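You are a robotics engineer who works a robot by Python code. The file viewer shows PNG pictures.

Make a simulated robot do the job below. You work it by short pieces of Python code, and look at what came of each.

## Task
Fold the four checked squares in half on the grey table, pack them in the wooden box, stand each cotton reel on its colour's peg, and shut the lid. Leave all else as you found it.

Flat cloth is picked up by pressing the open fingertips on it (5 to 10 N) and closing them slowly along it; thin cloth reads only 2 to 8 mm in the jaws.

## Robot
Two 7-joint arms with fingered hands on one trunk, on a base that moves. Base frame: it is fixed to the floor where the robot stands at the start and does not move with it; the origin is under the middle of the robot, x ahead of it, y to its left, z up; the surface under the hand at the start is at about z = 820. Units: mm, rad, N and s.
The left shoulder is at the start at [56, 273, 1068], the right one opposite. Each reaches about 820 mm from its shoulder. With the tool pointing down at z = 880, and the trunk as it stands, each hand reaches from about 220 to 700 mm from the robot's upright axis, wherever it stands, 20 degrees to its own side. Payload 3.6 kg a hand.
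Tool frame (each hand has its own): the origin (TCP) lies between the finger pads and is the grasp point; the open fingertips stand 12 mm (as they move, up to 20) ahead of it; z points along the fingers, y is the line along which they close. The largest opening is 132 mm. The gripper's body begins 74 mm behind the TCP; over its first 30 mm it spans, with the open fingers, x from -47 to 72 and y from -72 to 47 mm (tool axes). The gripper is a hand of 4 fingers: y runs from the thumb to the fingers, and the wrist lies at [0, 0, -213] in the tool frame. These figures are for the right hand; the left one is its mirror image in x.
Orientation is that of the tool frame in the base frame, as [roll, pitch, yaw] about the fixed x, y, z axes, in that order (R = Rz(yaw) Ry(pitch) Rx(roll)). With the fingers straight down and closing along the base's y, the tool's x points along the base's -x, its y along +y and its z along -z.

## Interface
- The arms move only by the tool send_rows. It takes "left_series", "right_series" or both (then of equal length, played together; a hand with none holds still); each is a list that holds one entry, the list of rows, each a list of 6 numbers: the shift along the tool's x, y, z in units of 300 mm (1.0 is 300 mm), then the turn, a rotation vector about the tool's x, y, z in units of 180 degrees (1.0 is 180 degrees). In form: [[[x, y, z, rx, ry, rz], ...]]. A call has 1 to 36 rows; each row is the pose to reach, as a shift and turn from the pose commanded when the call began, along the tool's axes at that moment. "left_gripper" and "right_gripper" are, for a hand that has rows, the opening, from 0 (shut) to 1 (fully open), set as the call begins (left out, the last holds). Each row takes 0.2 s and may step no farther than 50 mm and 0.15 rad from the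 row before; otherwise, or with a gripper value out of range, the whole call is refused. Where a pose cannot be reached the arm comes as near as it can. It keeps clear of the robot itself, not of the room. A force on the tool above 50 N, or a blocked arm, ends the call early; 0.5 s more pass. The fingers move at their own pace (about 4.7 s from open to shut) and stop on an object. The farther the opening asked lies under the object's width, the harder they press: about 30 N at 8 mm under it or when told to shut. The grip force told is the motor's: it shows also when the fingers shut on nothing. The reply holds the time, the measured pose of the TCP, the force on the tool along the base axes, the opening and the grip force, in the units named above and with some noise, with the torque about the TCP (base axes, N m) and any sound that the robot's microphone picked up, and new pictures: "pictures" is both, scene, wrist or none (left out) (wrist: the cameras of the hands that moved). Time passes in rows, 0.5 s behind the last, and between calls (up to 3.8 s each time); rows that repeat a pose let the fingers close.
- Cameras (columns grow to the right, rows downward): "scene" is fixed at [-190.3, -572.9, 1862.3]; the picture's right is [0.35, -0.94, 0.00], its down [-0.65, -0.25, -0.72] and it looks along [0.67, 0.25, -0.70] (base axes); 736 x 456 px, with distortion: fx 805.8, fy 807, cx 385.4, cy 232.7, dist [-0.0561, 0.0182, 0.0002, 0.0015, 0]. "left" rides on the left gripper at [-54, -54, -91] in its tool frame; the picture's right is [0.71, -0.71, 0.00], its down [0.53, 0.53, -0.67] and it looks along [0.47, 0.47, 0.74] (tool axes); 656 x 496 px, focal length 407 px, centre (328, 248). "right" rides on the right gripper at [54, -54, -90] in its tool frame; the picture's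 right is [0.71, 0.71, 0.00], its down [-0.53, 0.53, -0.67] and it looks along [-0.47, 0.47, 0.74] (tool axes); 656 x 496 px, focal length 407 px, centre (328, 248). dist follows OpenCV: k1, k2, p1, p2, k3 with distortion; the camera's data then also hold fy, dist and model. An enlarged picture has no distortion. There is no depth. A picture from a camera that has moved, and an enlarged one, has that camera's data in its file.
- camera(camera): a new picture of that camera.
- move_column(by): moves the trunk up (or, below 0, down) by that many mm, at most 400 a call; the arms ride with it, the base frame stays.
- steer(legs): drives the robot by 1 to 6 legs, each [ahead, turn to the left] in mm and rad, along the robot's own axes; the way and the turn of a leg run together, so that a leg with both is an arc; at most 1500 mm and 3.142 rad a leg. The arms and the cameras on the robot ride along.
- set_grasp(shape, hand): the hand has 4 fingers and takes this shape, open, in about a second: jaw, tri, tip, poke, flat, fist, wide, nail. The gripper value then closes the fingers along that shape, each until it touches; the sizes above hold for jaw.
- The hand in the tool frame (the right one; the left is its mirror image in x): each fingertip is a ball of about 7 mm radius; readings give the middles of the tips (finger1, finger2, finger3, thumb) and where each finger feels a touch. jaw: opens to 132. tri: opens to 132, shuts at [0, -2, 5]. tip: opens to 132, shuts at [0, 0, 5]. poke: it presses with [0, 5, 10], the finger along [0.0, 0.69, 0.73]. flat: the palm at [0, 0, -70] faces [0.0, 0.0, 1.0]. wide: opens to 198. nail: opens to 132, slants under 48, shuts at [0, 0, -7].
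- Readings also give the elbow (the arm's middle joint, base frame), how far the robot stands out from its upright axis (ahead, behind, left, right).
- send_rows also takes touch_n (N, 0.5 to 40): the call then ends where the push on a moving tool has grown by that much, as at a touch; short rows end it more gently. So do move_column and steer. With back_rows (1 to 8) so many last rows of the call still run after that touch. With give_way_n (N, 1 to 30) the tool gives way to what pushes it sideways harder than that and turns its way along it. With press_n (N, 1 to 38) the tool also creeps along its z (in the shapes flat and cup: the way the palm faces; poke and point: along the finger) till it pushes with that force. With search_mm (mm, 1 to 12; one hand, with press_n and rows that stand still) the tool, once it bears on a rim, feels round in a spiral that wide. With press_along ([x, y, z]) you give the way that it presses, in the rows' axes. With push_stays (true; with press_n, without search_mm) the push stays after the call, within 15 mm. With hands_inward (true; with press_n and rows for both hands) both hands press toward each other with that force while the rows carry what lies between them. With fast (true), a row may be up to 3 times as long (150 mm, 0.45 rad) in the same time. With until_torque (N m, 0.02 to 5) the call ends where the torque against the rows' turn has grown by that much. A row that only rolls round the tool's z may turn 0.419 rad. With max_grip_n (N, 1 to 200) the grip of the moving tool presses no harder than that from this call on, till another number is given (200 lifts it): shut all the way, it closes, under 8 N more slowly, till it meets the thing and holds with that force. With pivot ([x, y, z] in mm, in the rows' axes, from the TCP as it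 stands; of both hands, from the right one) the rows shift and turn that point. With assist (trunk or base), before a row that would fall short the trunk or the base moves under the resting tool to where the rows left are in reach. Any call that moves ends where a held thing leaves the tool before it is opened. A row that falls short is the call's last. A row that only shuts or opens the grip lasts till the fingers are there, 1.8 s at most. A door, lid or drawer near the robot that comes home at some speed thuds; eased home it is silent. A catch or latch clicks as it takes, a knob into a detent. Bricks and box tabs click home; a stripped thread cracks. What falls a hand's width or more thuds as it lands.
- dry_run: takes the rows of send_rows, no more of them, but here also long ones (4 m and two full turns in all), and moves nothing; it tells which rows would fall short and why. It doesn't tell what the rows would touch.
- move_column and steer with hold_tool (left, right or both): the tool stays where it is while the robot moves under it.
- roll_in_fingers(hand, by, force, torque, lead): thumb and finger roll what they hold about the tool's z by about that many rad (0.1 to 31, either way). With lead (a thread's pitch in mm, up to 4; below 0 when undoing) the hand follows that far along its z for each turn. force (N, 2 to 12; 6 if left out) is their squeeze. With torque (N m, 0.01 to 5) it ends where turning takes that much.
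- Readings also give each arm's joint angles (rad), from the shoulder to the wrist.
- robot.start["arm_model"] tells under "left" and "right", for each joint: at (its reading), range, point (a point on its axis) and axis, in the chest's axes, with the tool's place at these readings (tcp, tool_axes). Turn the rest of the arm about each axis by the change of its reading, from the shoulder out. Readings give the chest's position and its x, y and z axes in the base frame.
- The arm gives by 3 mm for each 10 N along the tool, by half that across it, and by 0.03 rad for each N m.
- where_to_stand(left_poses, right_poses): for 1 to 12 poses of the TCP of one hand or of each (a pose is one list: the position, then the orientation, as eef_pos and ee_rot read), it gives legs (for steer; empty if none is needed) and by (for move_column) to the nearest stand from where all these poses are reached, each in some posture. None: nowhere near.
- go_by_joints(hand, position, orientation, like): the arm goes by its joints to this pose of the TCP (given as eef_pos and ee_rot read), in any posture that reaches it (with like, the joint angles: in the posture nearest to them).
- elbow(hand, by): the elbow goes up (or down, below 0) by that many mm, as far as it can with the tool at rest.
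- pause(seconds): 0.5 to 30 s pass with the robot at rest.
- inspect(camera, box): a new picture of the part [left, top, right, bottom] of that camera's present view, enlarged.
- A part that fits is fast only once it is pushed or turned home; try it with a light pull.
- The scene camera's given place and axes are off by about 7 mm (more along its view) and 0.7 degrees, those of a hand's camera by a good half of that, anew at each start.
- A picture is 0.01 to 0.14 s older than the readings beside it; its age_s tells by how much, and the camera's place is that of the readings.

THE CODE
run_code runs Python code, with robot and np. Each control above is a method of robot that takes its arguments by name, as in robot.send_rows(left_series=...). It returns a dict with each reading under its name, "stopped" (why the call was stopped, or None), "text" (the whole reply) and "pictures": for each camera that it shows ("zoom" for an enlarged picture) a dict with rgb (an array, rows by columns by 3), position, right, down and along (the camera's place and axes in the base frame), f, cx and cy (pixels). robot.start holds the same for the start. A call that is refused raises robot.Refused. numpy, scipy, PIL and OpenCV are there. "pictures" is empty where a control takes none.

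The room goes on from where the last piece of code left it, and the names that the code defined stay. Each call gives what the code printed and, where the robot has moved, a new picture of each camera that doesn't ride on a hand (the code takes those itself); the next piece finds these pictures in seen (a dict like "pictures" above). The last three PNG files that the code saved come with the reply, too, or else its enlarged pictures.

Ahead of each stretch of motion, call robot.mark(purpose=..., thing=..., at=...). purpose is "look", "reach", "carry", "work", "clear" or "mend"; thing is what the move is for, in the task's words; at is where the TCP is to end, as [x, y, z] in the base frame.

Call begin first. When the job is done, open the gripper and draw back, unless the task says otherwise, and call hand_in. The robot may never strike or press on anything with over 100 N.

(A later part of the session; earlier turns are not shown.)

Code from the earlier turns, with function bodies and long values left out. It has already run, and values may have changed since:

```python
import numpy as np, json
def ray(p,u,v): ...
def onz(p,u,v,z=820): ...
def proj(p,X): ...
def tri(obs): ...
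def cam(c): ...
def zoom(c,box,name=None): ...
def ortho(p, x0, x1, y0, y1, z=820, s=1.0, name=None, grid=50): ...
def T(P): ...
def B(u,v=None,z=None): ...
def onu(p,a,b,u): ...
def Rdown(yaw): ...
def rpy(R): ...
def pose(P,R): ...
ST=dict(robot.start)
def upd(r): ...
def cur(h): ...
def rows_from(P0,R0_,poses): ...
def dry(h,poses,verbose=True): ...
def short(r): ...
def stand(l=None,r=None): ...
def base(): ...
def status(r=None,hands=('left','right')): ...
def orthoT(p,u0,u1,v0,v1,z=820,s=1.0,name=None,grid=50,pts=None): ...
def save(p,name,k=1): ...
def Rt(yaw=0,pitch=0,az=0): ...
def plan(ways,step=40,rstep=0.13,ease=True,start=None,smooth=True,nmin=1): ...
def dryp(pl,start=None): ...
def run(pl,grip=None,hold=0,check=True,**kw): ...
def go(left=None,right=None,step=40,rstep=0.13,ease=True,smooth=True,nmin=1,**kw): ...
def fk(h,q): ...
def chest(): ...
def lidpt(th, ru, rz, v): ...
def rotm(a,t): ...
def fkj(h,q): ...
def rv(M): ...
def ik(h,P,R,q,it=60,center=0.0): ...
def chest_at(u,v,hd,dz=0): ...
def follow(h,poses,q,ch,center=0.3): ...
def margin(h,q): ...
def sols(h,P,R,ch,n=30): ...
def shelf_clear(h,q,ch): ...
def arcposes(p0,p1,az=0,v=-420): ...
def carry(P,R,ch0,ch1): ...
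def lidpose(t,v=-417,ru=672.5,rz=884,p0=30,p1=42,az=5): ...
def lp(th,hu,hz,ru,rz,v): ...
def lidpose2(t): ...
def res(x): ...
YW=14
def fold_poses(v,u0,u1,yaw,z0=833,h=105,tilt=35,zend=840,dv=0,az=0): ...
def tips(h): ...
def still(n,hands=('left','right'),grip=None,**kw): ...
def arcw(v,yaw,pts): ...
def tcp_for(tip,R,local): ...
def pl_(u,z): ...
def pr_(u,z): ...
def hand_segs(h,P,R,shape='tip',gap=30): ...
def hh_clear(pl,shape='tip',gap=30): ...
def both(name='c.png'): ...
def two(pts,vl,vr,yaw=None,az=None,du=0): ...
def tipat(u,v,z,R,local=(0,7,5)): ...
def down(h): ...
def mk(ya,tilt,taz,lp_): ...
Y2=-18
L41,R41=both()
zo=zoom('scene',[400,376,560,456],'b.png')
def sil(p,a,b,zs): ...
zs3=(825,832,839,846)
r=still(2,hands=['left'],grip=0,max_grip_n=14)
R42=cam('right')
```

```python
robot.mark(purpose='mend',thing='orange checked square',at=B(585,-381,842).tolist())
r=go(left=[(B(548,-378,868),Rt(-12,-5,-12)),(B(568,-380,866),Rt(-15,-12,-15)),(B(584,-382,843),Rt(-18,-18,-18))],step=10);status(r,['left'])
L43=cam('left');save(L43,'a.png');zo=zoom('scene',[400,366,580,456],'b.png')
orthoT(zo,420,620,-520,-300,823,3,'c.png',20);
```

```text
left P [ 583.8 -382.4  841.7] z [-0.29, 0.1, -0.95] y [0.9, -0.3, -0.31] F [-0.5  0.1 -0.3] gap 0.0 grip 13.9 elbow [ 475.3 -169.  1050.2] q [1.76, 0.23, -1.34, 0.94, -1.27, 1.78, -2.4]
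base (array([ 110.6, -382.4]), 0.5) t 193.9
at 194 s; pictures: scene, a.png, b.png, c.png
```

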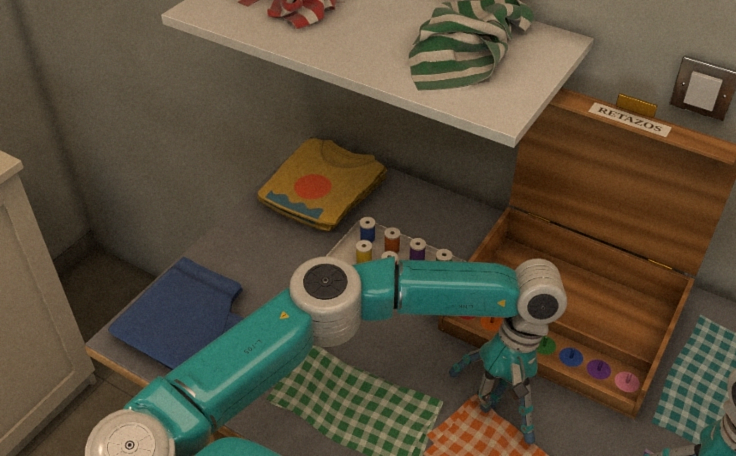

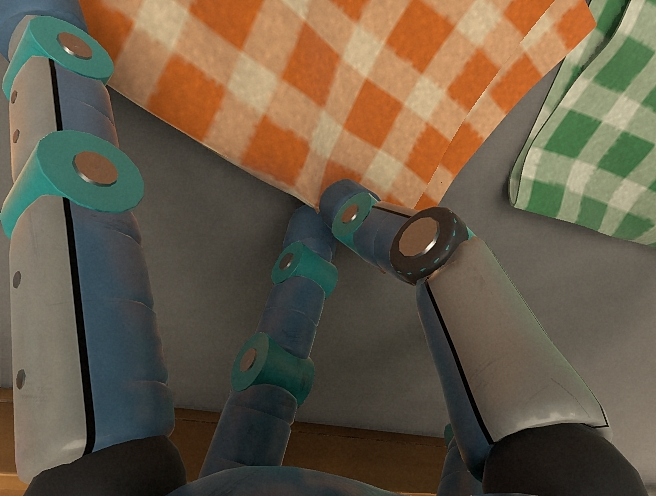

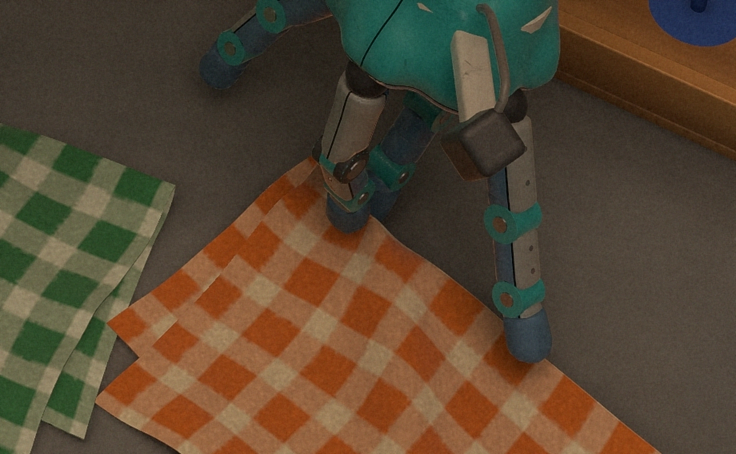

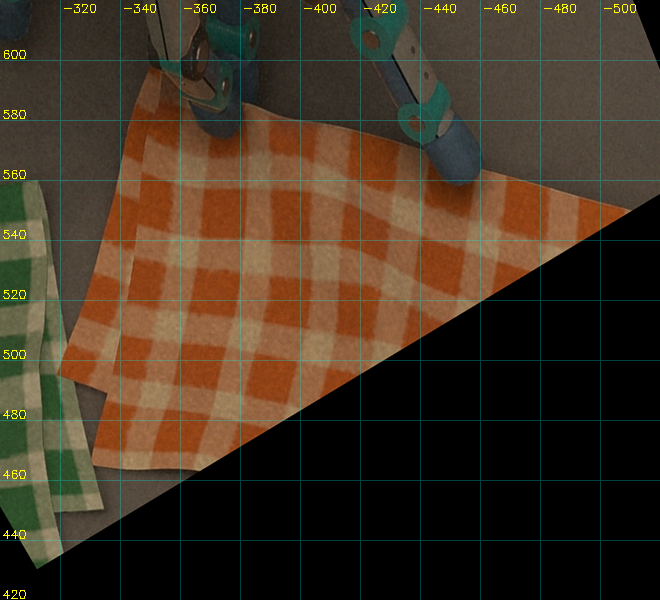

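```python
robot.mark(purpose='clear',thing='orange checked square',at=B(560,-440,950).tolist())
r=go(left=[(B(589,-383,841),Rt(-18,-16,-18)),(B(600,-386,846),Rt(-18,-10,-18))],grip=40,step=4,ease=False)
r=go(left=[(B(598,-392,880),Rt(-10,-4,-10)),(B(540,-450,955),Rt(YW))],step=35);status(r)
zo=zoom('scene',[380,356,600,456],'b.png');L44=cam('left');save(L44,'a.png')
robot.mark(purpose='reach',thing='purple checked square',at=B(534,-625,832).tolist())
r=upd(robot.steer(legs=[[-255,0.46],[0,-0.93],[255,0.46]]));status(r)
L45,R45=both()
```

```text
left P [ 539.2 -450.8  955.6] z [0.0, 0.0, -1.0] y [0.97, 0.24, 0.0] F [-0.1  0.5  0.1] gap 39.9 grip 0.1 elbow [ 458.  -175.1 1134.1] q [2.01, 0.29, -1.26, 1.24, -1.28, 1.66, -1.51]
right P [ 539.4 -689.9  954.5] z [0.0, 0.0, -1.0] y [-0.97, -0.24, -0.0] F [ 0.3 -0.   0. ] gap 25.5 grip 0.1 elbow [ 341.2 -900.1 1139.2] q [1.8, 1.43, -1.35, 1.93, -1.2, 1.64, 0.67]
base (array([ 110.6, -382.4]), 0.5) t 196.8
left P [ 542.  -583.   955.3] z [-0.0, -0.0, -1.0] y [0.98, 0.22, -0.0] F [-0.5  0.5  0.2] gap 39.9 grip 0.1 elbow [ 467.  -305.7 1134.1] q [2.01, 0.29, -1.26, 1.24, -1.28, 1.67, -1.51]
right P [ 536.  -822.8  954.9] z [-0.0, 0.0, -1.0] y [-0.98, -0.22, 0.0] F [ 0.4 -0.1  0.4] gap 25.5 grip 0.2 elbow [  333.1 -1028.8  1138.1] q [1.8, 1.43, -1.34, 1.93, -1.2, 1.64, 0.67]
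base (array([ 110.3, -502. ]), -0.8) t 203.1
at 203 s; pictures: scene, b.png, a.png, c.png
```

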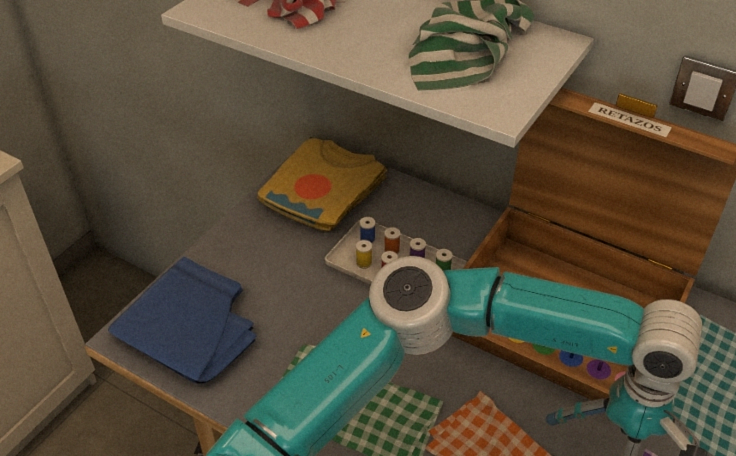

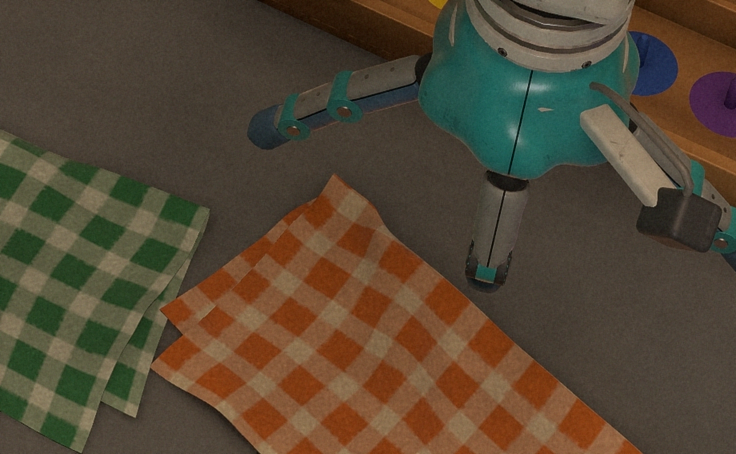

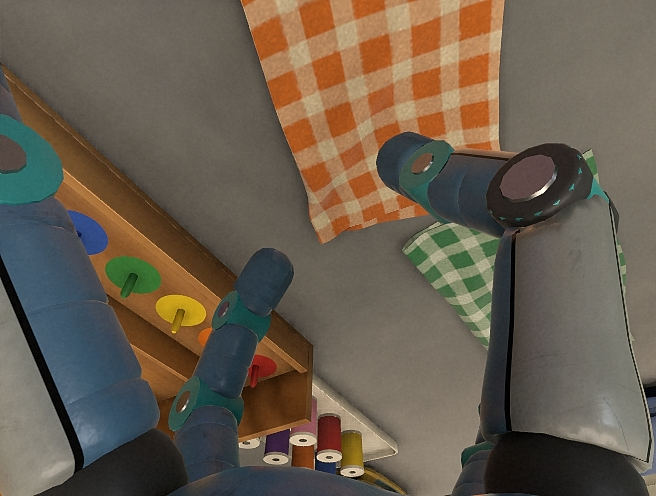

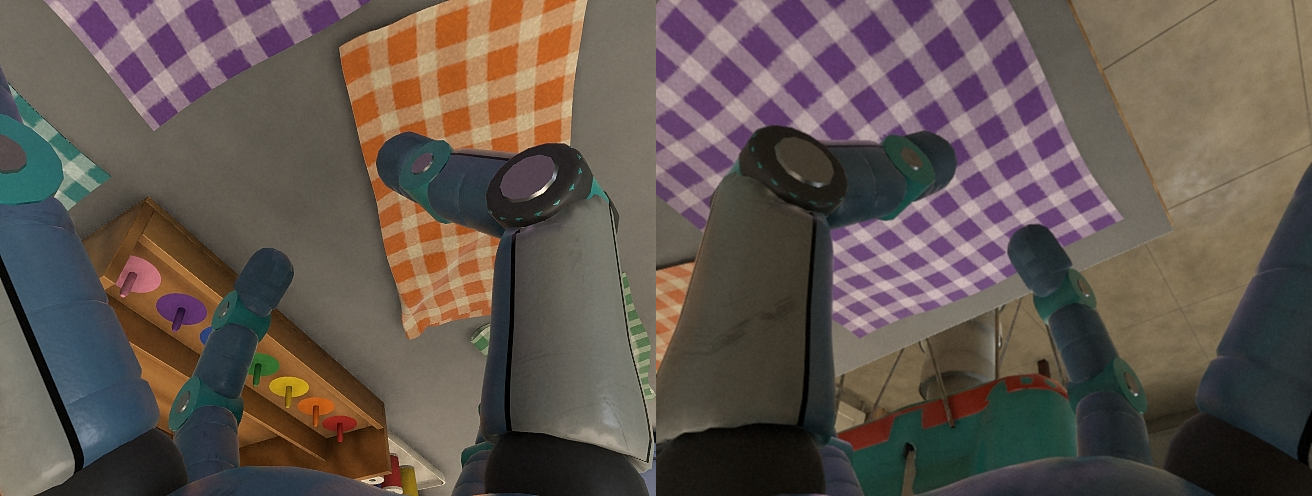

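```python
print('box corner',T(onz(L45,148,197,820)),'purple far-left',T(onz(L45,154,130,821)),'teal near-left',T(onz(L45,111,177,821)))
print('purple near',T(onz(R45,467,220,821)),T(onz(R45,205,338,821)),'table corner',T(onz(R45,515,231,820)))
print('orange crease ends',T(onz(L45,340,47,828)),T(onz(L45,411,338,826)))
a=orthoT(L45,370,720,-900,-480,821,2,None,25);b=orthoT(R45,370,720,-900,-480,821,2,None,25)
save(np.hstack([a,b]),'a.png')
for v in (-620,-628):
  wl=[(B(536,v,870),Rt(YW)),(B(536,v,832),Rt(YW))];wr=[(B(536,-828,870),Rt(180+YW)),(B(536,-828,832),Rt(180+YW))]
  x=two([(520,900,0,0),(410,980,-6,0),(400,955,-8,0),(465,889,-14,0),(524,842,-18,0),(545,845,-10,0)],v,-828)
  pl=plan({'left':wl+x['left'],'right':wr+x['right']});print(dryp(pl))
```

```text
box corner [ 686.7 -579.9  820. ] purple far-left [ 645.7 -611.   821. ] teal near-left [ 693.8 -603.5  821. ]
purple near [ 400.  -850.9  821. ] [ 395.5 -596.5  821. ] table corner [ 371.  -876.5  820. ]
orange crease ends [ 529.  -593.3  828. ] [ 601.7 -349.2  826. ]
every row is in reach
every row is in reach
at 203 s; pictures: scene, a.png
```

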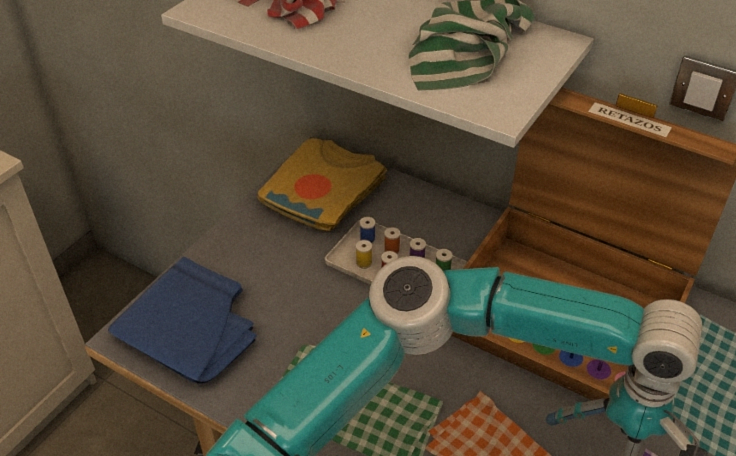

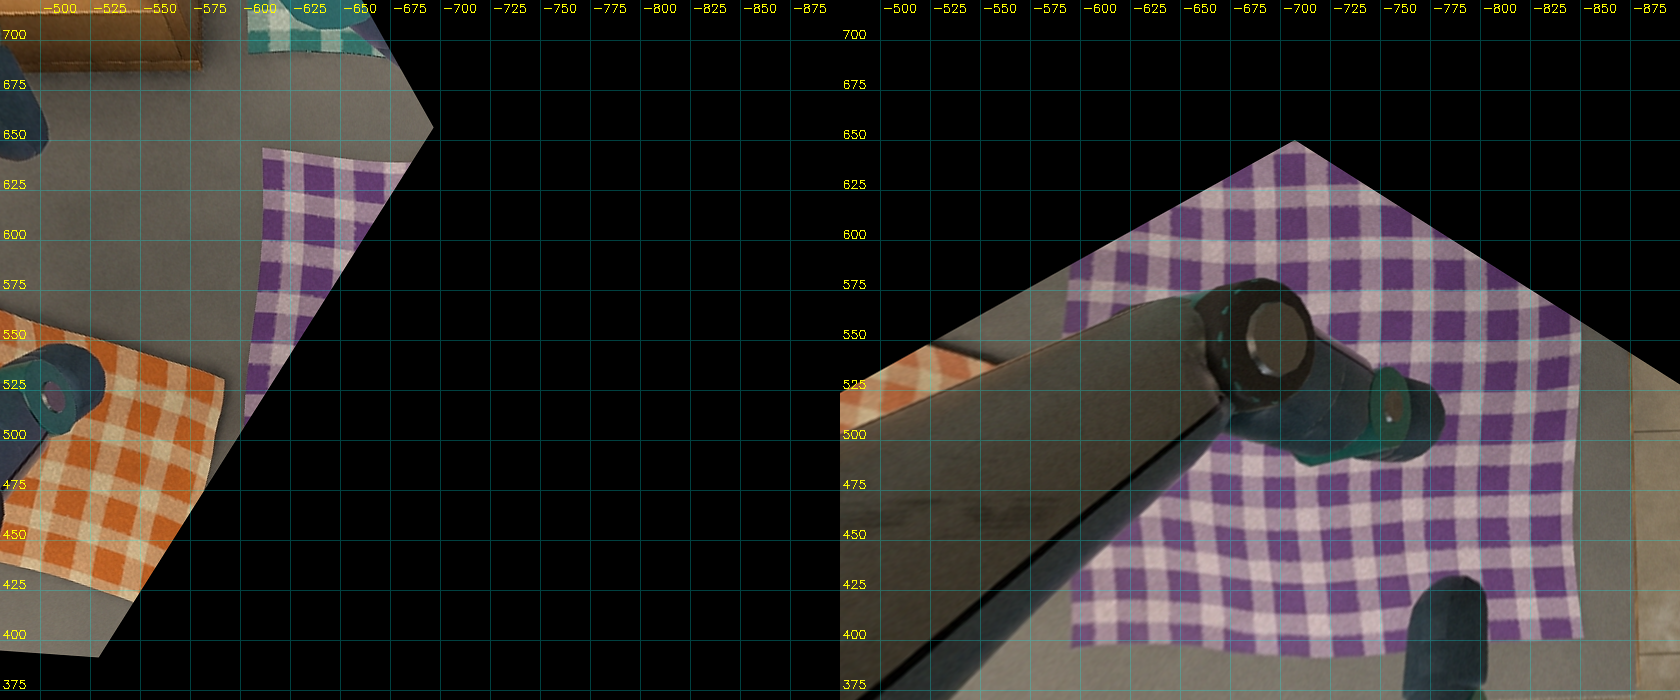

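```python
Y2=-16
wl=[(B(536,-615,900),Rt(-4)),(B(533,-630,862),Rt(Y2)),(B(533,-630,839),Rt(Y2))]
wr=[(B(538,-850,900),Rt(180-4)),(B(538,-826,862),Rt(180+Y2)),(B(538,-825,839),Rt(180+Y2))]
pl=plan({'left':wl,'right':wr},step=25);print(hh_clear(pl,gap=48),dryp(pl))
```

```text
21.2 every row is in reach
at 203 s; pictures: scene
```

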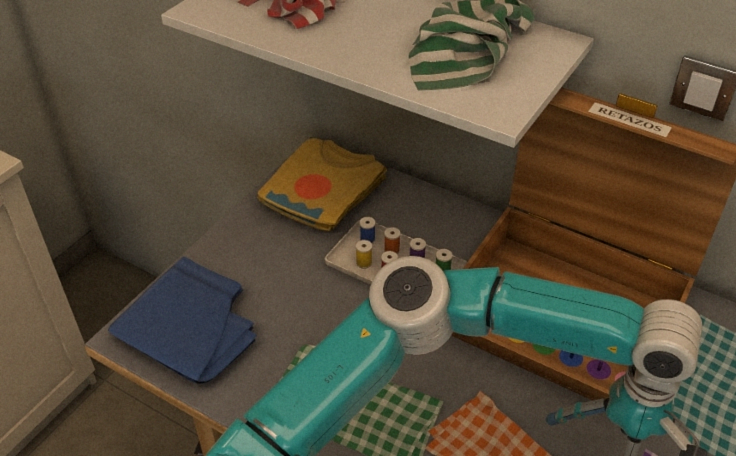

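```python
status()
pl=plan({'left':wl,'right':wr},step=25)
robot.mark(purpose='reach',thing='purple checked square',at=B(533,-630,832).tolist())
r=run(pl,grip=49);status(r)
L46,R46=both('b.png')
a=orthoT(L46,460,660,-720,-520,821,3,None,20,tips('left'));b=orthoT(R46,380,580,-900,-700,821,3,None,20,tips('right'))
save(np.hstack([a,b]),'a.png')
```

```text
left P [ 542.  -583.   955.3] z [-0.0, -0.0, -1.0] y [0.98, 0.22, -0.0] F [-0.5  0.5  0.2] gap 39.9 grip 0.1 elbow [ 467.  -305.7 1134.1] q [2.01, 0.29, -1.26, 1.24, -1.28, 1.67, -1.51]
right P [ 536.  -822.8  954.9] z [-0.0, 0.0, -1.0] y [-0.98, -0.22, 0.0] F [ 0.4 -0.1  0.4] gap 25.5 grip 0.2 elbow [  333.1 -1028.8  1138.1] q [1.8, 1.43, -1.34, 1.93, -1.2, 1.64, 0.67]
base (array([ 110.3, -502. ]), -0.8) t 203.1
left P [ 533.1 -630.5  838.5] z [0.0, 0.0, -1.0] y [0.96, -0.28, 0.0] F [-0.4  0.1  0.3] gap 49.0 grip 0.1 elbow [ 467.5 -348.2 1066. ] q [1.86, 0.09, -1.35, 1.16, -1.43, 1.52, -1.98]
right P [ 538.  -824.8  839.1] z [-0.0, 0.0, -1.0] y [-0.96, 0.28, 0.0] F [ 0.4 -0.1  0.3] gap 48.3 grip 0.1 elbow [  343.4 -1035.1  1099.2] q [1.6, 1.4, -1.45, 2.02, -1.4, 1.4, 1.21]
base (array([ 110.2, -502. ]), -0.8) t 204.9
at 205 s; pictures: scene, b.png, a.png
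```

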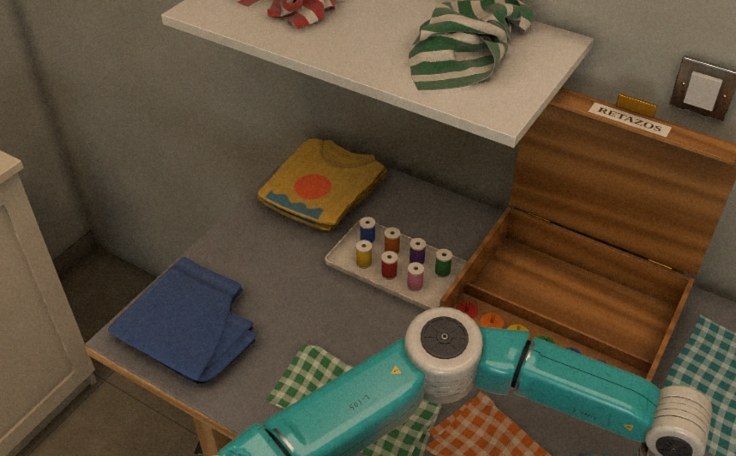

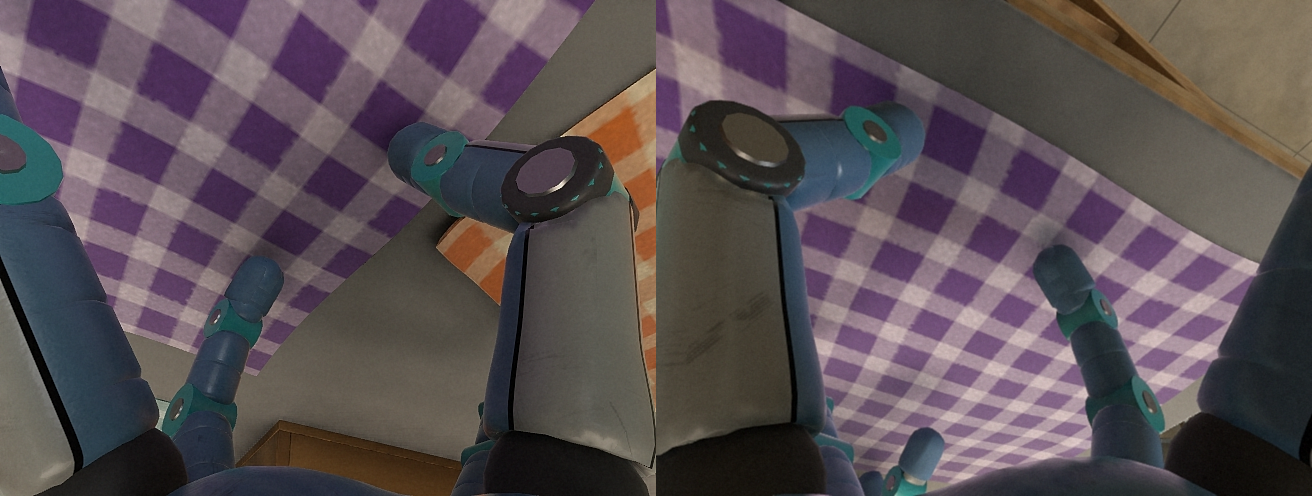

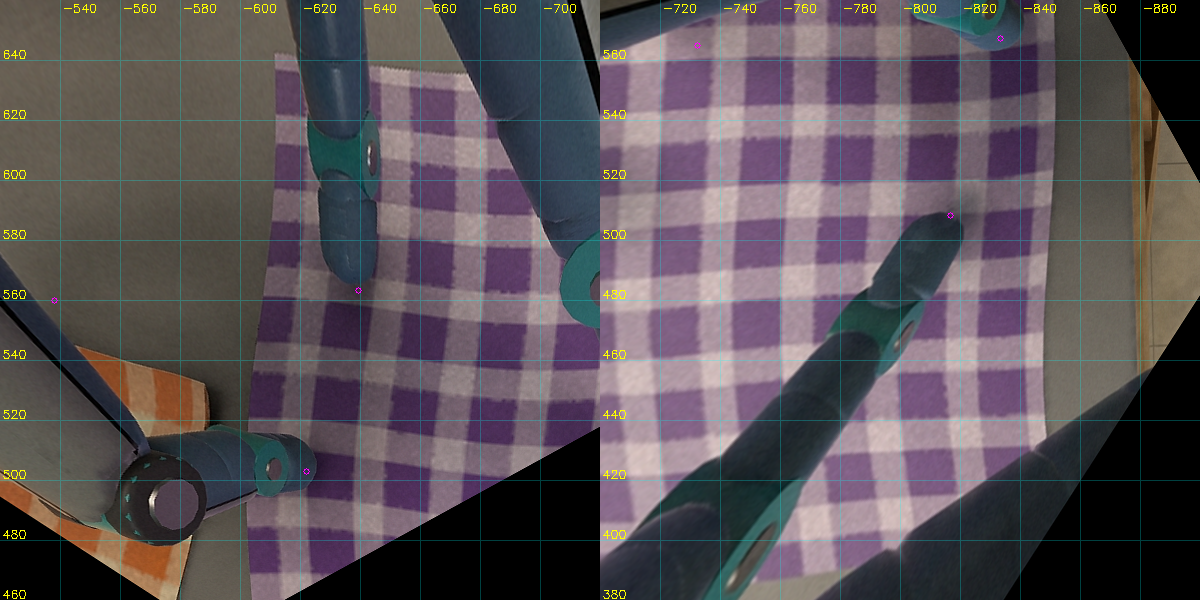

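```python
r=go(left=[(B(531.5,-630,836),Rt(Y2))],right=[(B(534,-825,836),Rt(180+Y2))],hold=4,press_n=6);status(r)
assert min(ST['left_force'][2],ST['right_force'][2])>3
r=still(2,grip=0,press_n=6,max_grip_n=15);status(r);print(ST['left_fingertips'],ST['right_fingertips'])
def pinchview(name='a.png'):
    a=zoom('left',[200,100,480,320]);b=zoom('right',[200,80,480,300]);save(np.hstack([a['rgb'],b['rgb']]),name);return a,b
pinchview();
```

```text
left P [ 531.1 -629.4  830.7] z [0.0, -0.0, -1.0] y [0.96, -0.28, 0.0] F [-0.4  0.8  7.3] gap 49.4 grip 0.1 elbow [ 468.3 -347.4 1060.9] q [1.84, 0.09, -1.36, 1.17, -1.44, 1.5, -1.97]
right P [ 533.9 -824.7  833.3] z [0.0, 0.0, -1.0] y [-0.96, 0.27, -0.0] F [-0.3 -0.1  7.2] gap 48.3 grip 0.1 elbow [  342.  -1037.4  1097.1] q [1.58, 1.41, -1.45, 2.04, -1.41, 1.38, 1.22]
base (array([ 110.2, -502. ]), -0.8) t 206.4
left P [ 531.7 -629.5  829.3] z [0.0, 0.0, -1.0] y [0.96, -0.28, 0.0] F [0.2 1.4 5.7] gap 12.5 grip 14.8 elbow [ 468.6 -348.2 1059.8] q [1.84, 0.09, -1.36, 1.17, -1.44, 1.5, -1.97]
right P [ 534.3 -824.1  830.3] z [0.0, 0.0, -1.0] y [-0.96, 0.27, -0.0] F [0.7 0.1 5.7] gap 12.9 grip 14.8 elbow [  342.8 -1037.3  1095. ] q [1.58, 1.4, -1.45, 2.04, -1.42, 1.37, 1.22]
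base (array([ 110.2, -502. ]), -0.8) t 209.7
[[-81.2, 0.5, 2.2], [0.2, -0.2, -0.5], [75.4, 0.2, 3.7], [0.1, -12.3, 3.1]] [[75.5, 0.5, 3.7], [-0.3, 10.7, 1.3], [-77.0, -0.1, 3.2], [-0.1, -1.8, 2.5]]
at 210 s; pictures: scene, a.png
```

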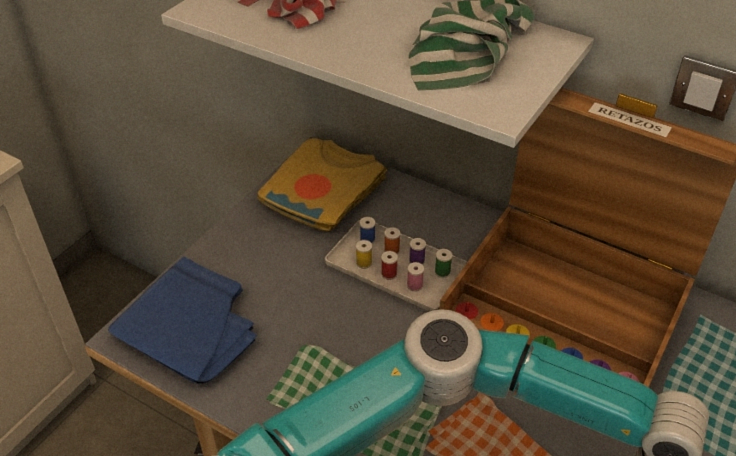

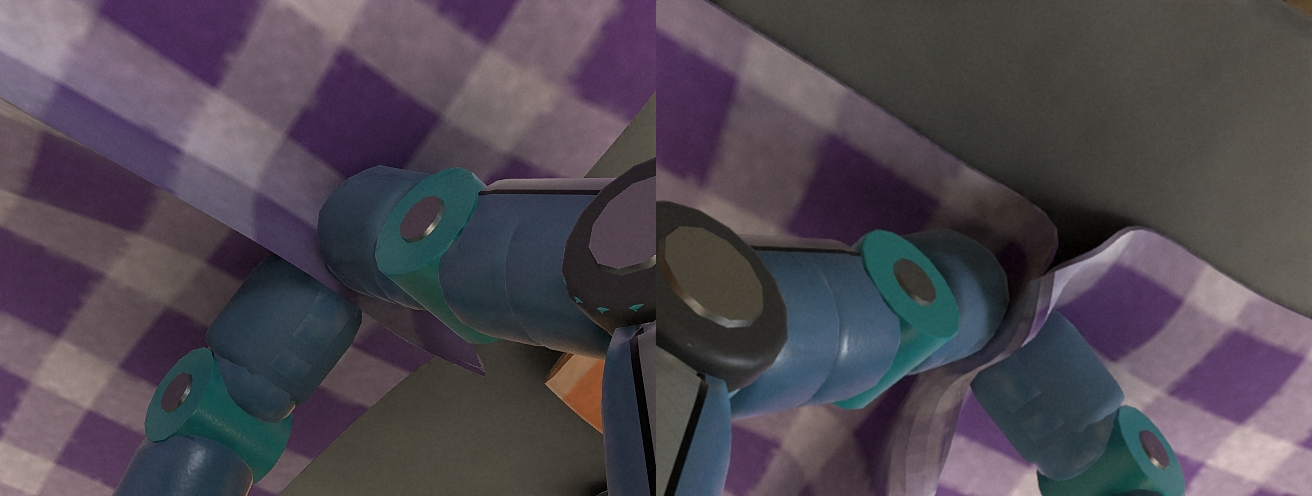

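```python
robot.mark(purpose='work',thing='purple checked square',at=B(505,-634,842).tolist())
r=go(**two([(531,868,0,0),(526,935,0,-1),(490,980,-3,-3),(388,984,-7,-4)],-630,-825,yaw=Y2,du=2),step=24);status(r)
L47,R47=both()
```

```text
Traceback (most recent call last):
  File "code92", line 3, in <module>
    r=go(**two([(531,868,0,0),(526,935,0,-1),(490,980,-3,-3),(388,984,-7,-4)],-630,-825,yaw=Y2,du=2),step=24);status(r)
  File "code10", line 49, in go
    return run(plan(ways,step,rstep,ease,None,smooth,nmin),**kw)
  File "code10", line 34, in run
    if 'fall short' in t: raise RuntimeError('dry run: '+t)
                          ^^^^^^^^^^^^^^^^^^^^^^^^^^^^^^^^^
RuntimeError: dry run: left hand would fall short: row 7, 8, 9, 10, 11, 12, 13 (row 7: the arm would meet the robot's body; short by 20.0 mm and 0.017 rad; another posture of the arm reaches the last pose; with assist the robot looks for a place from which the rows are in reach)
at 210 s; pictures: scene
```

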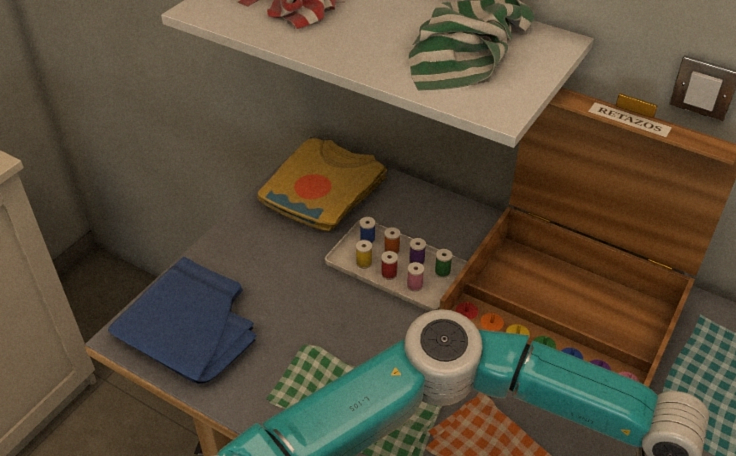

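```python
r=go(**two([(531,845,0,0),(530,875,0,0)],-630,-825,yaw=Y2,du=2),step=18);status(r)
L47,R47=both('b.png')
r=upd(robot.steer(legs=[[-4,-0.115]],hold_tool='both'));status(r)
x=two([(526,935,0,-1),(490,980,-3,-3),(388,984,-7,-4),(380,956,-8,-4),(445,889,-17,-4),(505,842,-23,-4),(526,845,-15,-4)],-630,-825,yaw=Y2,du=2)
print(dryp(plan(x,step=24)))
```

```text
left P [ 530.  -630.   871.7] z [0.0, -0.0, -1.0] y [0.96, -0.27, 0.0] F [0.1 0.3 0. ] gap 12.5 grip 14.8 elbow [ 466.4 -346.7 1084. ] q [1.91, 0.12, -1.31, 1.17, -1.4, 1.56, -1.96]
right P [ 532.4 -825.9  872. ] z [0.0, -0.0, -1.0] y [-0.96, 0.28, -0.0] F [ 0.5 -0.2  0. ] gap 12.5 grip 15.6 elbow [  334.8 -1037.8  1110. ] q [1.64, 1.44, -1.4, 2.03, -1.34, 1.47, 1.2]
base (array([ 110.2, -502. ]), -0.8) t 211.3
STOPPED: stopped in leg 1: the robot was blocked (the scanner: something stands in the base's way); the commanded pose is now the measured one
left P [ 528.8 -631.2  871.9] z [0.0, -0.01, -1.0] y [0.96, -0.28, 0.0] F [-0.3  0.7  0. ] gap 12.2 grip 15.3 elbow [ 484.1 -343.2 1084.9] q [1.88, 0.2, -1.31, 1.25, -1.4, 1.56, -1.91]
right P [ 530.8 -827.2  872.4] z [0.0, 0.0, -1.0] y [-0.96, 0.28, -0.0] F [ 0.3 -0.1  0.3] gap 12.5 grip 15.1 elbow [  324.3 -1030.4  1106. ] q [1.65, 1.32, -1.39, 1.95, -1.35, 1.48, 1.16]
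base (array([ 110.6, -498. ]), -4.7) t 215.3
left hand would fall short: row 19 (row 19: the arm would meet the robot's body; short by 21.0 mm and 0.052 rad; another posture of the arm reaches the last pose; with assist the robot looks for a place from which the rows are in reach)
at 215 s; pictures: scene, b.png
```

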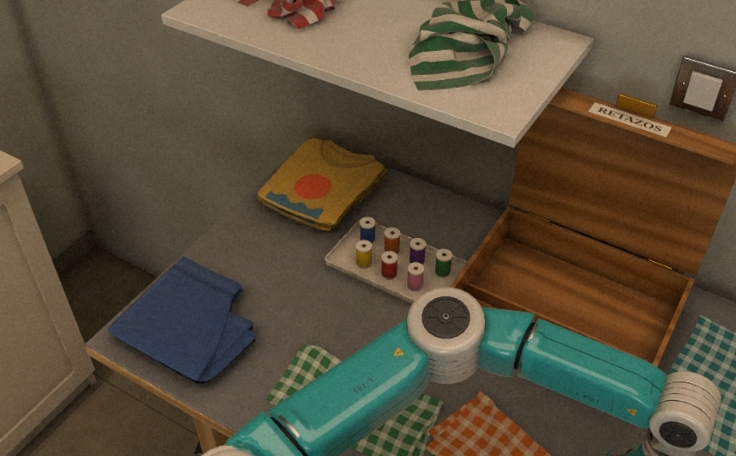

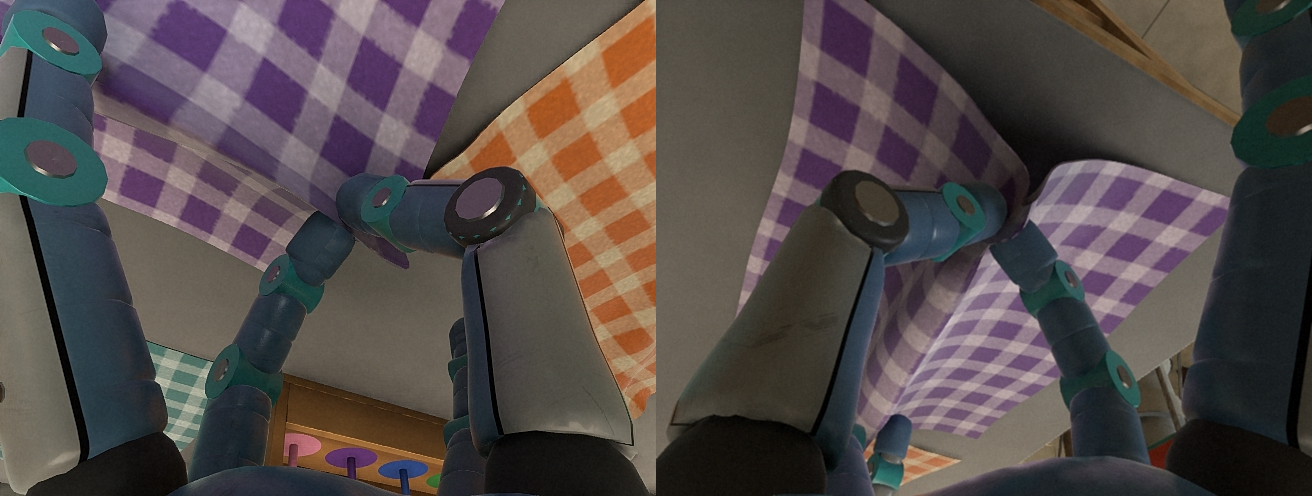

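```python
up=[(526,935,0,-1),(490,980,0,-3),(388,984,-2,-4)]
dn=[(380,956,-3,-4),(406,928,-6,-4),(446,889,-9,-4),(481,860,-11,-4),(505,842,-12,-4)]
rel=[(511,841,-11,-4),(525,845,-7,-4),(528,872,0,-4)]
t=dryp(plan(two(up+dn+rel,-630,-825,yaw=Y2,du=2),step=18));print(t)
assert 'short' not in t
r=go(**two(up,-630,-825,yaw=Y2,du=2),step=24);status(r)
L48,R48=both()
```

```text
every row is in reach
left P [ 387.4 -633.   984.1] z [-0.03, 0.01, -1.0] y [0.96, -0.28, -0.03] F [-0.7 -0.   0.2] gap 12.2 grip 14.9 elbow [ 456.6 -355.3 1156.9] q [2.1, 0.21, -1.12, 1.52, -1.17, 1.68, -1.52]
right P [ 389.3 -828.4  983.7] z [-0.03, 0.01, -1.0] y [-0.96, 0.27, 0.03] F [ 0.5 -0.3  0.1] gap 12.5 grip 14.9 elbow [  226.2 -1060.6  1151.9] q [1.88, 1.65, -1.22, 2.3, -0.97, 1.68, 1.3]
base (array([ 110.6, -498. ]), -4.7) t 221.9
at 222 s; pictures: scene, c.png
```

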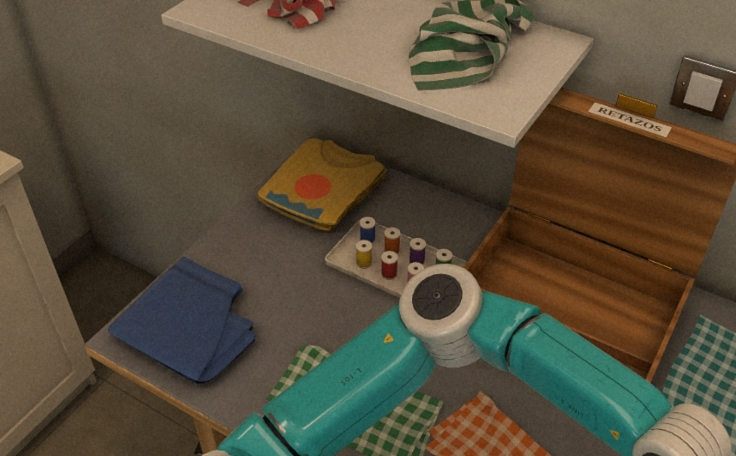

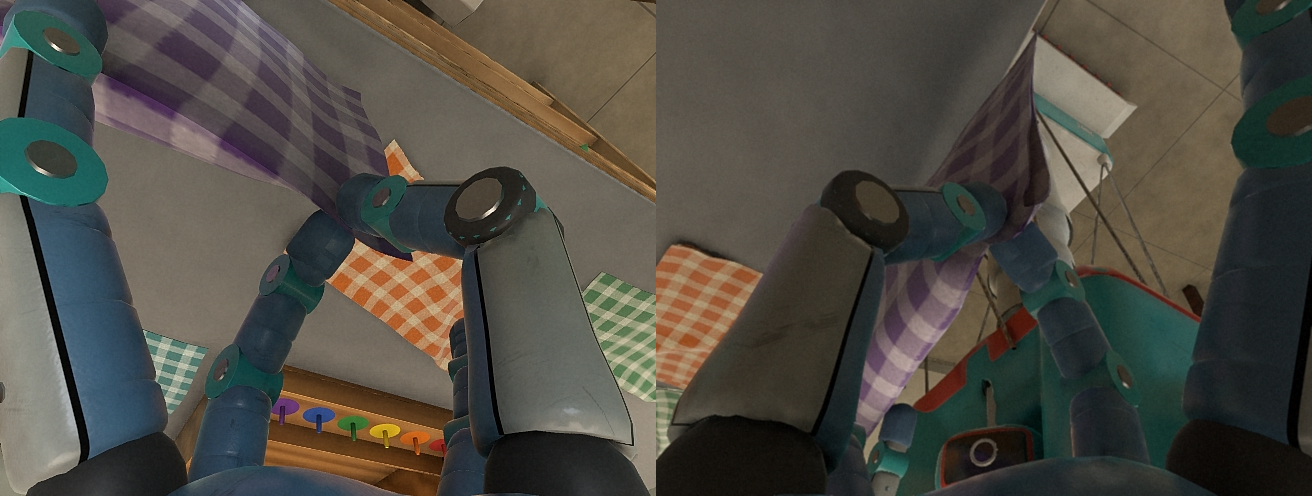

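```python
dn=[(387,956,-3,-4),(411,928,-6,-4),(450,889,-9,-4),(484,860,-11,-4),(507,842,-12,-4)]
r=go(**two(dn,-630,-825,yaw=Y2,du=2),step=16);status(r)
L49,R49=both('b.png')
robot.mark(purpose='clear',thing='purple checked square',at=B(530,-634,872).tolist())
r=go(**two([(513,841,-11,-4),(528,845,-7,-4),(531,875,0,-4)],-630,-825,yaw=Y2,du=2),grip=24,step=6,ease=False);status(r)
L50,R50=both()
a=orthoT(L50,360,580,-880,-560,823,2.5,None,20);b=orthoT(R50,360,580,-880,-560,823,2.5,None,20)
save(np.vstack([a,b]),'a.png')
```

```text
left P [ 506.6 -634.8  841.6] z [-0.2, 0.05, -0.98] y [0.94, -0.27, -0.21] F [-0.3  0.   0. ] gap 12.2 grip 15.3 elbow [ 477.9 -365.6 1054.2] q [1.82, 0.1, -1.31, 1.08, -1.29, 1.64, -1.99]
right P [ 509.1 -830.1  841.4] z [-0.2, 0.05, -0.98] y [-0.94, 0.27, 0.21] F [0.3 0.1 0.3] gap 12.5 grip 15.3 elbow [  334.3 -1028.7  1088.9] q [1.59, 1.28, -1.43, 1.86, -1.22, 1.53, 1.07]
base (array([ 110.6, -498. ]), -4.7) t 229.1
left P [ 531.9 -633.9  875.4] z [0.0, 0.0, -1.0] y [0.96, -0.28, 0.0] F [-0.5  0.5 -0.1] gap 23.6 grip 0.1 elbow [ 480.7 -348.9 1086.1] q [1.89, 0.18, -1.31, 1.21, -1.4, 1.57, -1.92]
right P [ 532.9 -828.7  875.8] z [0.0, -0.0, -1.0] y [-0.96, 0.27, -0.0] F [ 0.2 -0.6  0.1] gap 24.7 grip 0.0 elbow [  324.3 -1030.5  1106. ] q [1.66, 1.32, -1.38, 1.93, -1.34, 1.49, 1.15]
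base (array([ 110.6, -498. ]), -4.7) t 231.4
at 231 s; pictures: scene, b.png, c.png, a.png
```

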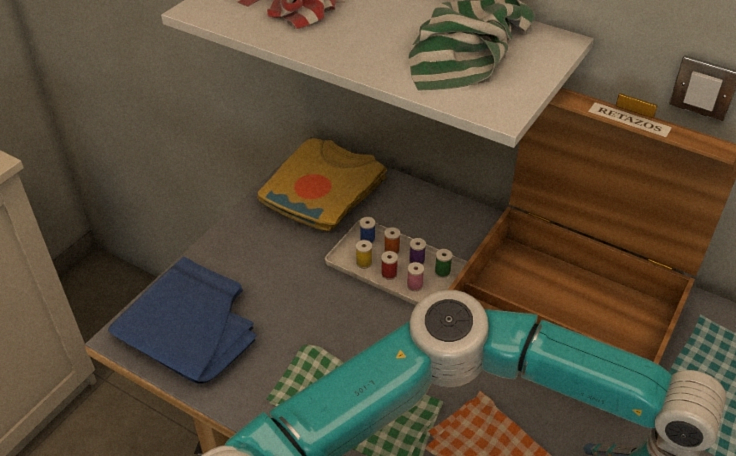

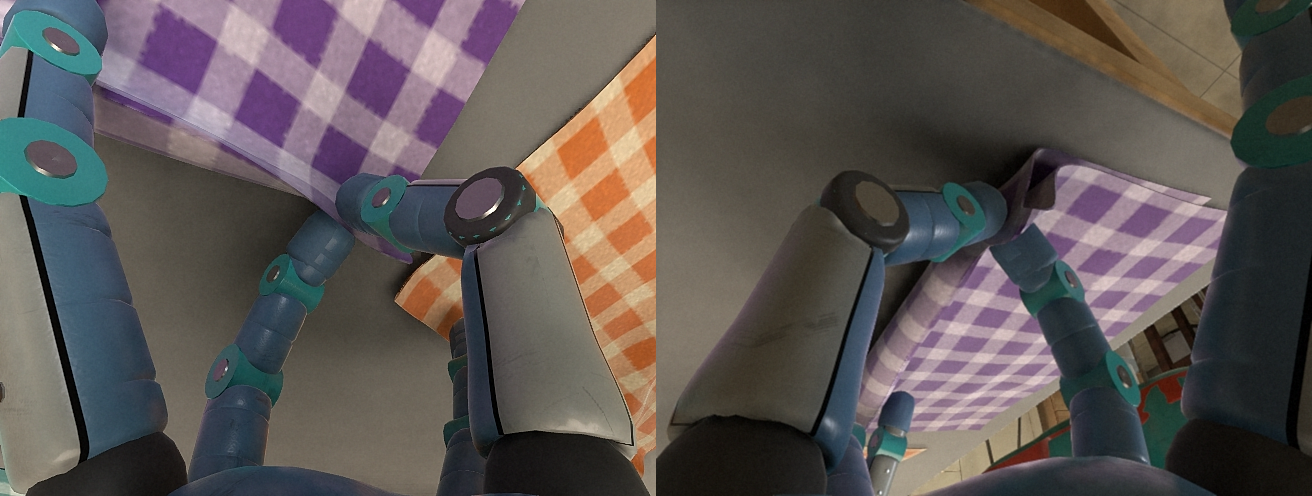

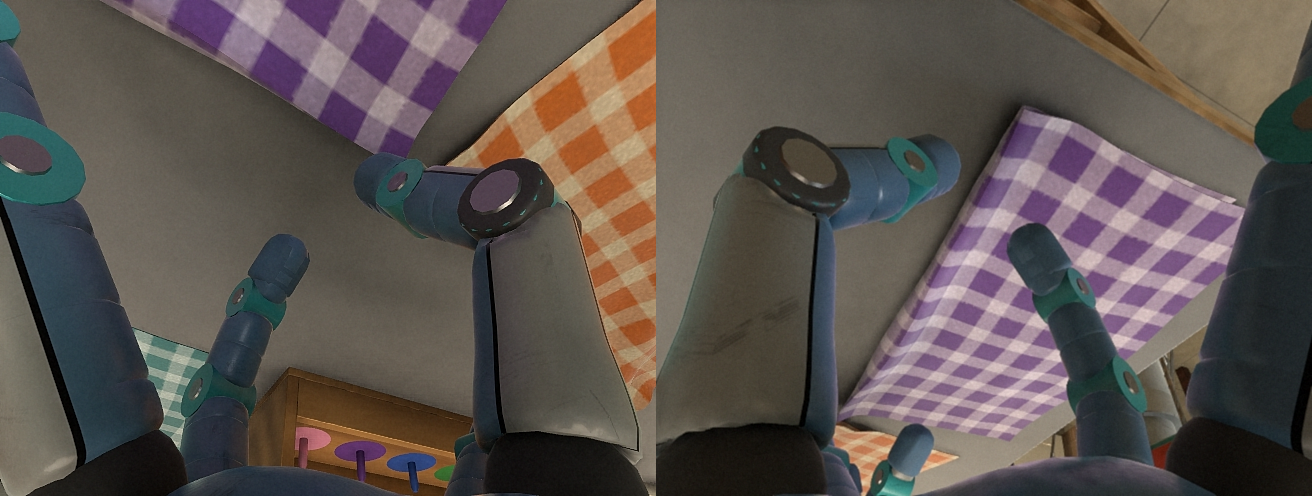

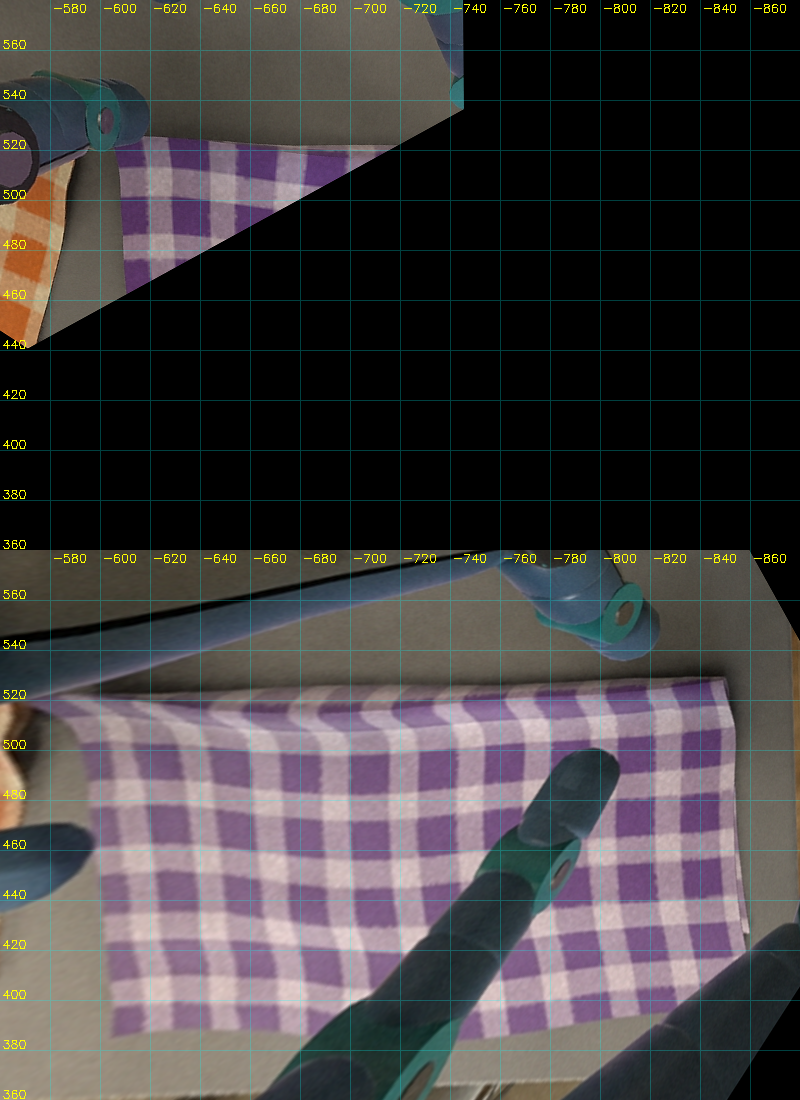

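```python
wl=[(B(545,-590,905),Rt(-5)),(B(575,-515,935),Rt(8)),(B(580,-510,935),Rt(YW))]
wr=[(B(620,-810,895),Rt(180-8)),(B(712,-735,872),Rt(180)),(B(716,-727,839),Rt(180))]
pl=plan({'left':wl,'right':wr},step=35);print(hh_clear(pl),dryp(pl))
assert hh_clear(pl)>12
robot.mark(purpose='reach',thing='teal checked square',at=B(716,-727,832).tolist())
r=run(pl);status(r)
R51=cam('right');save(R51,'b.png');orthoT(R51,560,800,-880,-560,821,2.5,'a.png',20,tips('right'));
```

```text
45.4 every row is in reach
left P [ 578.8 -510.   934.3] z [-0.0, -0.0, -1.0] y [0.97, 0.24, -0.0] F [-0.3  0.6 -0.3] gap 23.6 grip 0.1 elbow [ 496.2 -233.4 1122.9] q [1.89, 0.57, -1.3, 1.46, -1.3, 1.63, -1.52]
right P [ 715.5 -726.3  838.7] z [-0.01, 0.01, -1.0] y [-1.0, 0.0, 0.01] F [ 0.2 -0.2  0.4] gap 24.7 grip 0.1 elbow [ 454.3 -851.  1059.8] q [1.7, 0.58, -1.43, 0.87, -1.4, 1.53, 0.54]
base (array([ 110.6, -498. ]), -4.7) t 233.5
at 234 s; pictures: scene, b.png, a.png
```

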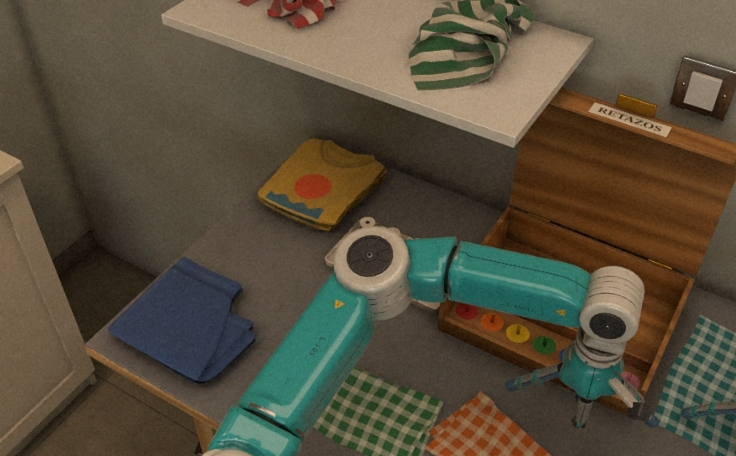

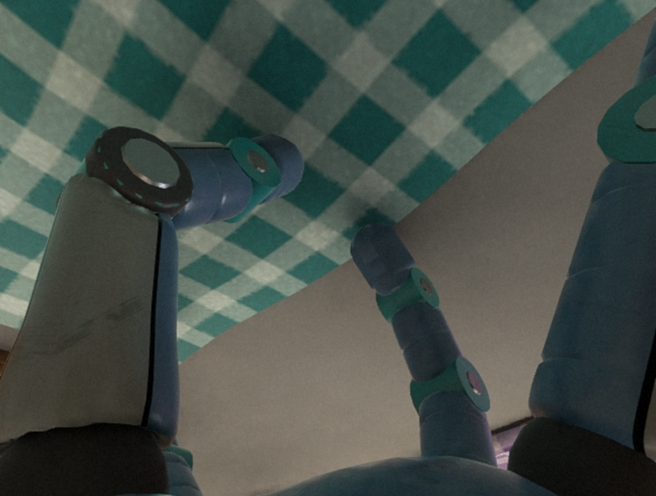

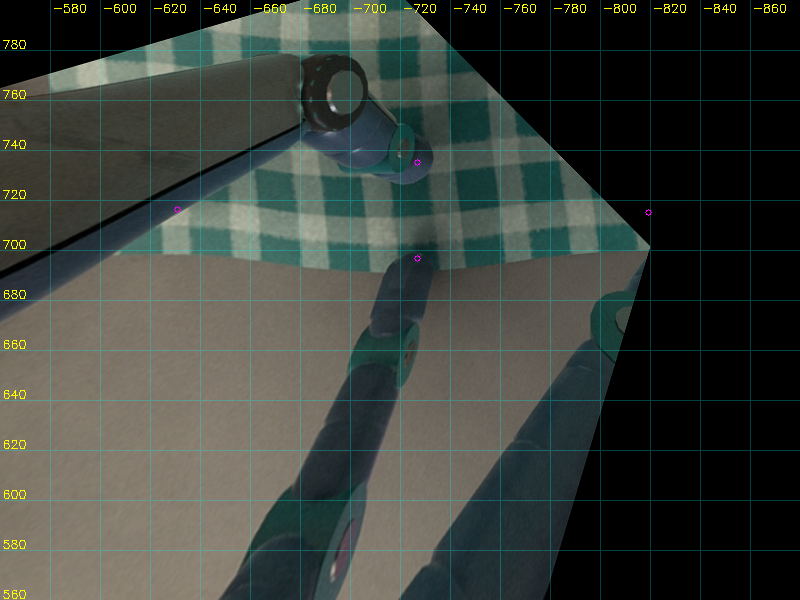

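```python
robot.mark(purpose='work',thing='teal checked square',at=B(559,-718,832).tolist())
r=go(right=[(B(717,-727,835),Rt(180))],hold=3,press_n=4);status(r,['right'])
P,R=cur('right')
r=go(right=[(P+B(-158,8,0),Rt(180))],step=14,press_n=4);status(r,['right'])
R52=cam('right');save(R52,'b.png');orthoT(R52,480,720,-880,-560,821,2.5,'a.png',20,tips('right'));zt=zoom('scene',[590,330,736,456],'c.png')
```

```text
right P [ 717.5 -727.3  833.1] z [0.0, 0.0, -1.0] y [-1.0, 0.0, -0.0] F [-0.6 -1.1  4. ] gap 25.1 grip 0.0 elbow [ 454.2 -851.  1058. ] q [1.69, 0.58, -1.43, 0.87, -1.41, 1.52, 0.54]
base (array([ 110.6, -498. ]), -4.7) t 234.8
right P [ 560.7 -719.9  833.5] z [0.01, -0.0, -1.0] y [-1.0, -0.01, -0.01] F [ 2.  -0.5  3.8] gap 24.7 grip 0.0 elbow [ 401.9 -960.3 1081.1] q [1.66, 0.98, -1.41, 1.83, -1.44, 1.44, 1.09]
base (array([ 110.6, -498. ]), -4.7) t 237.9
at 238 s; pictures: scene, b.png, a.png, c.png
```

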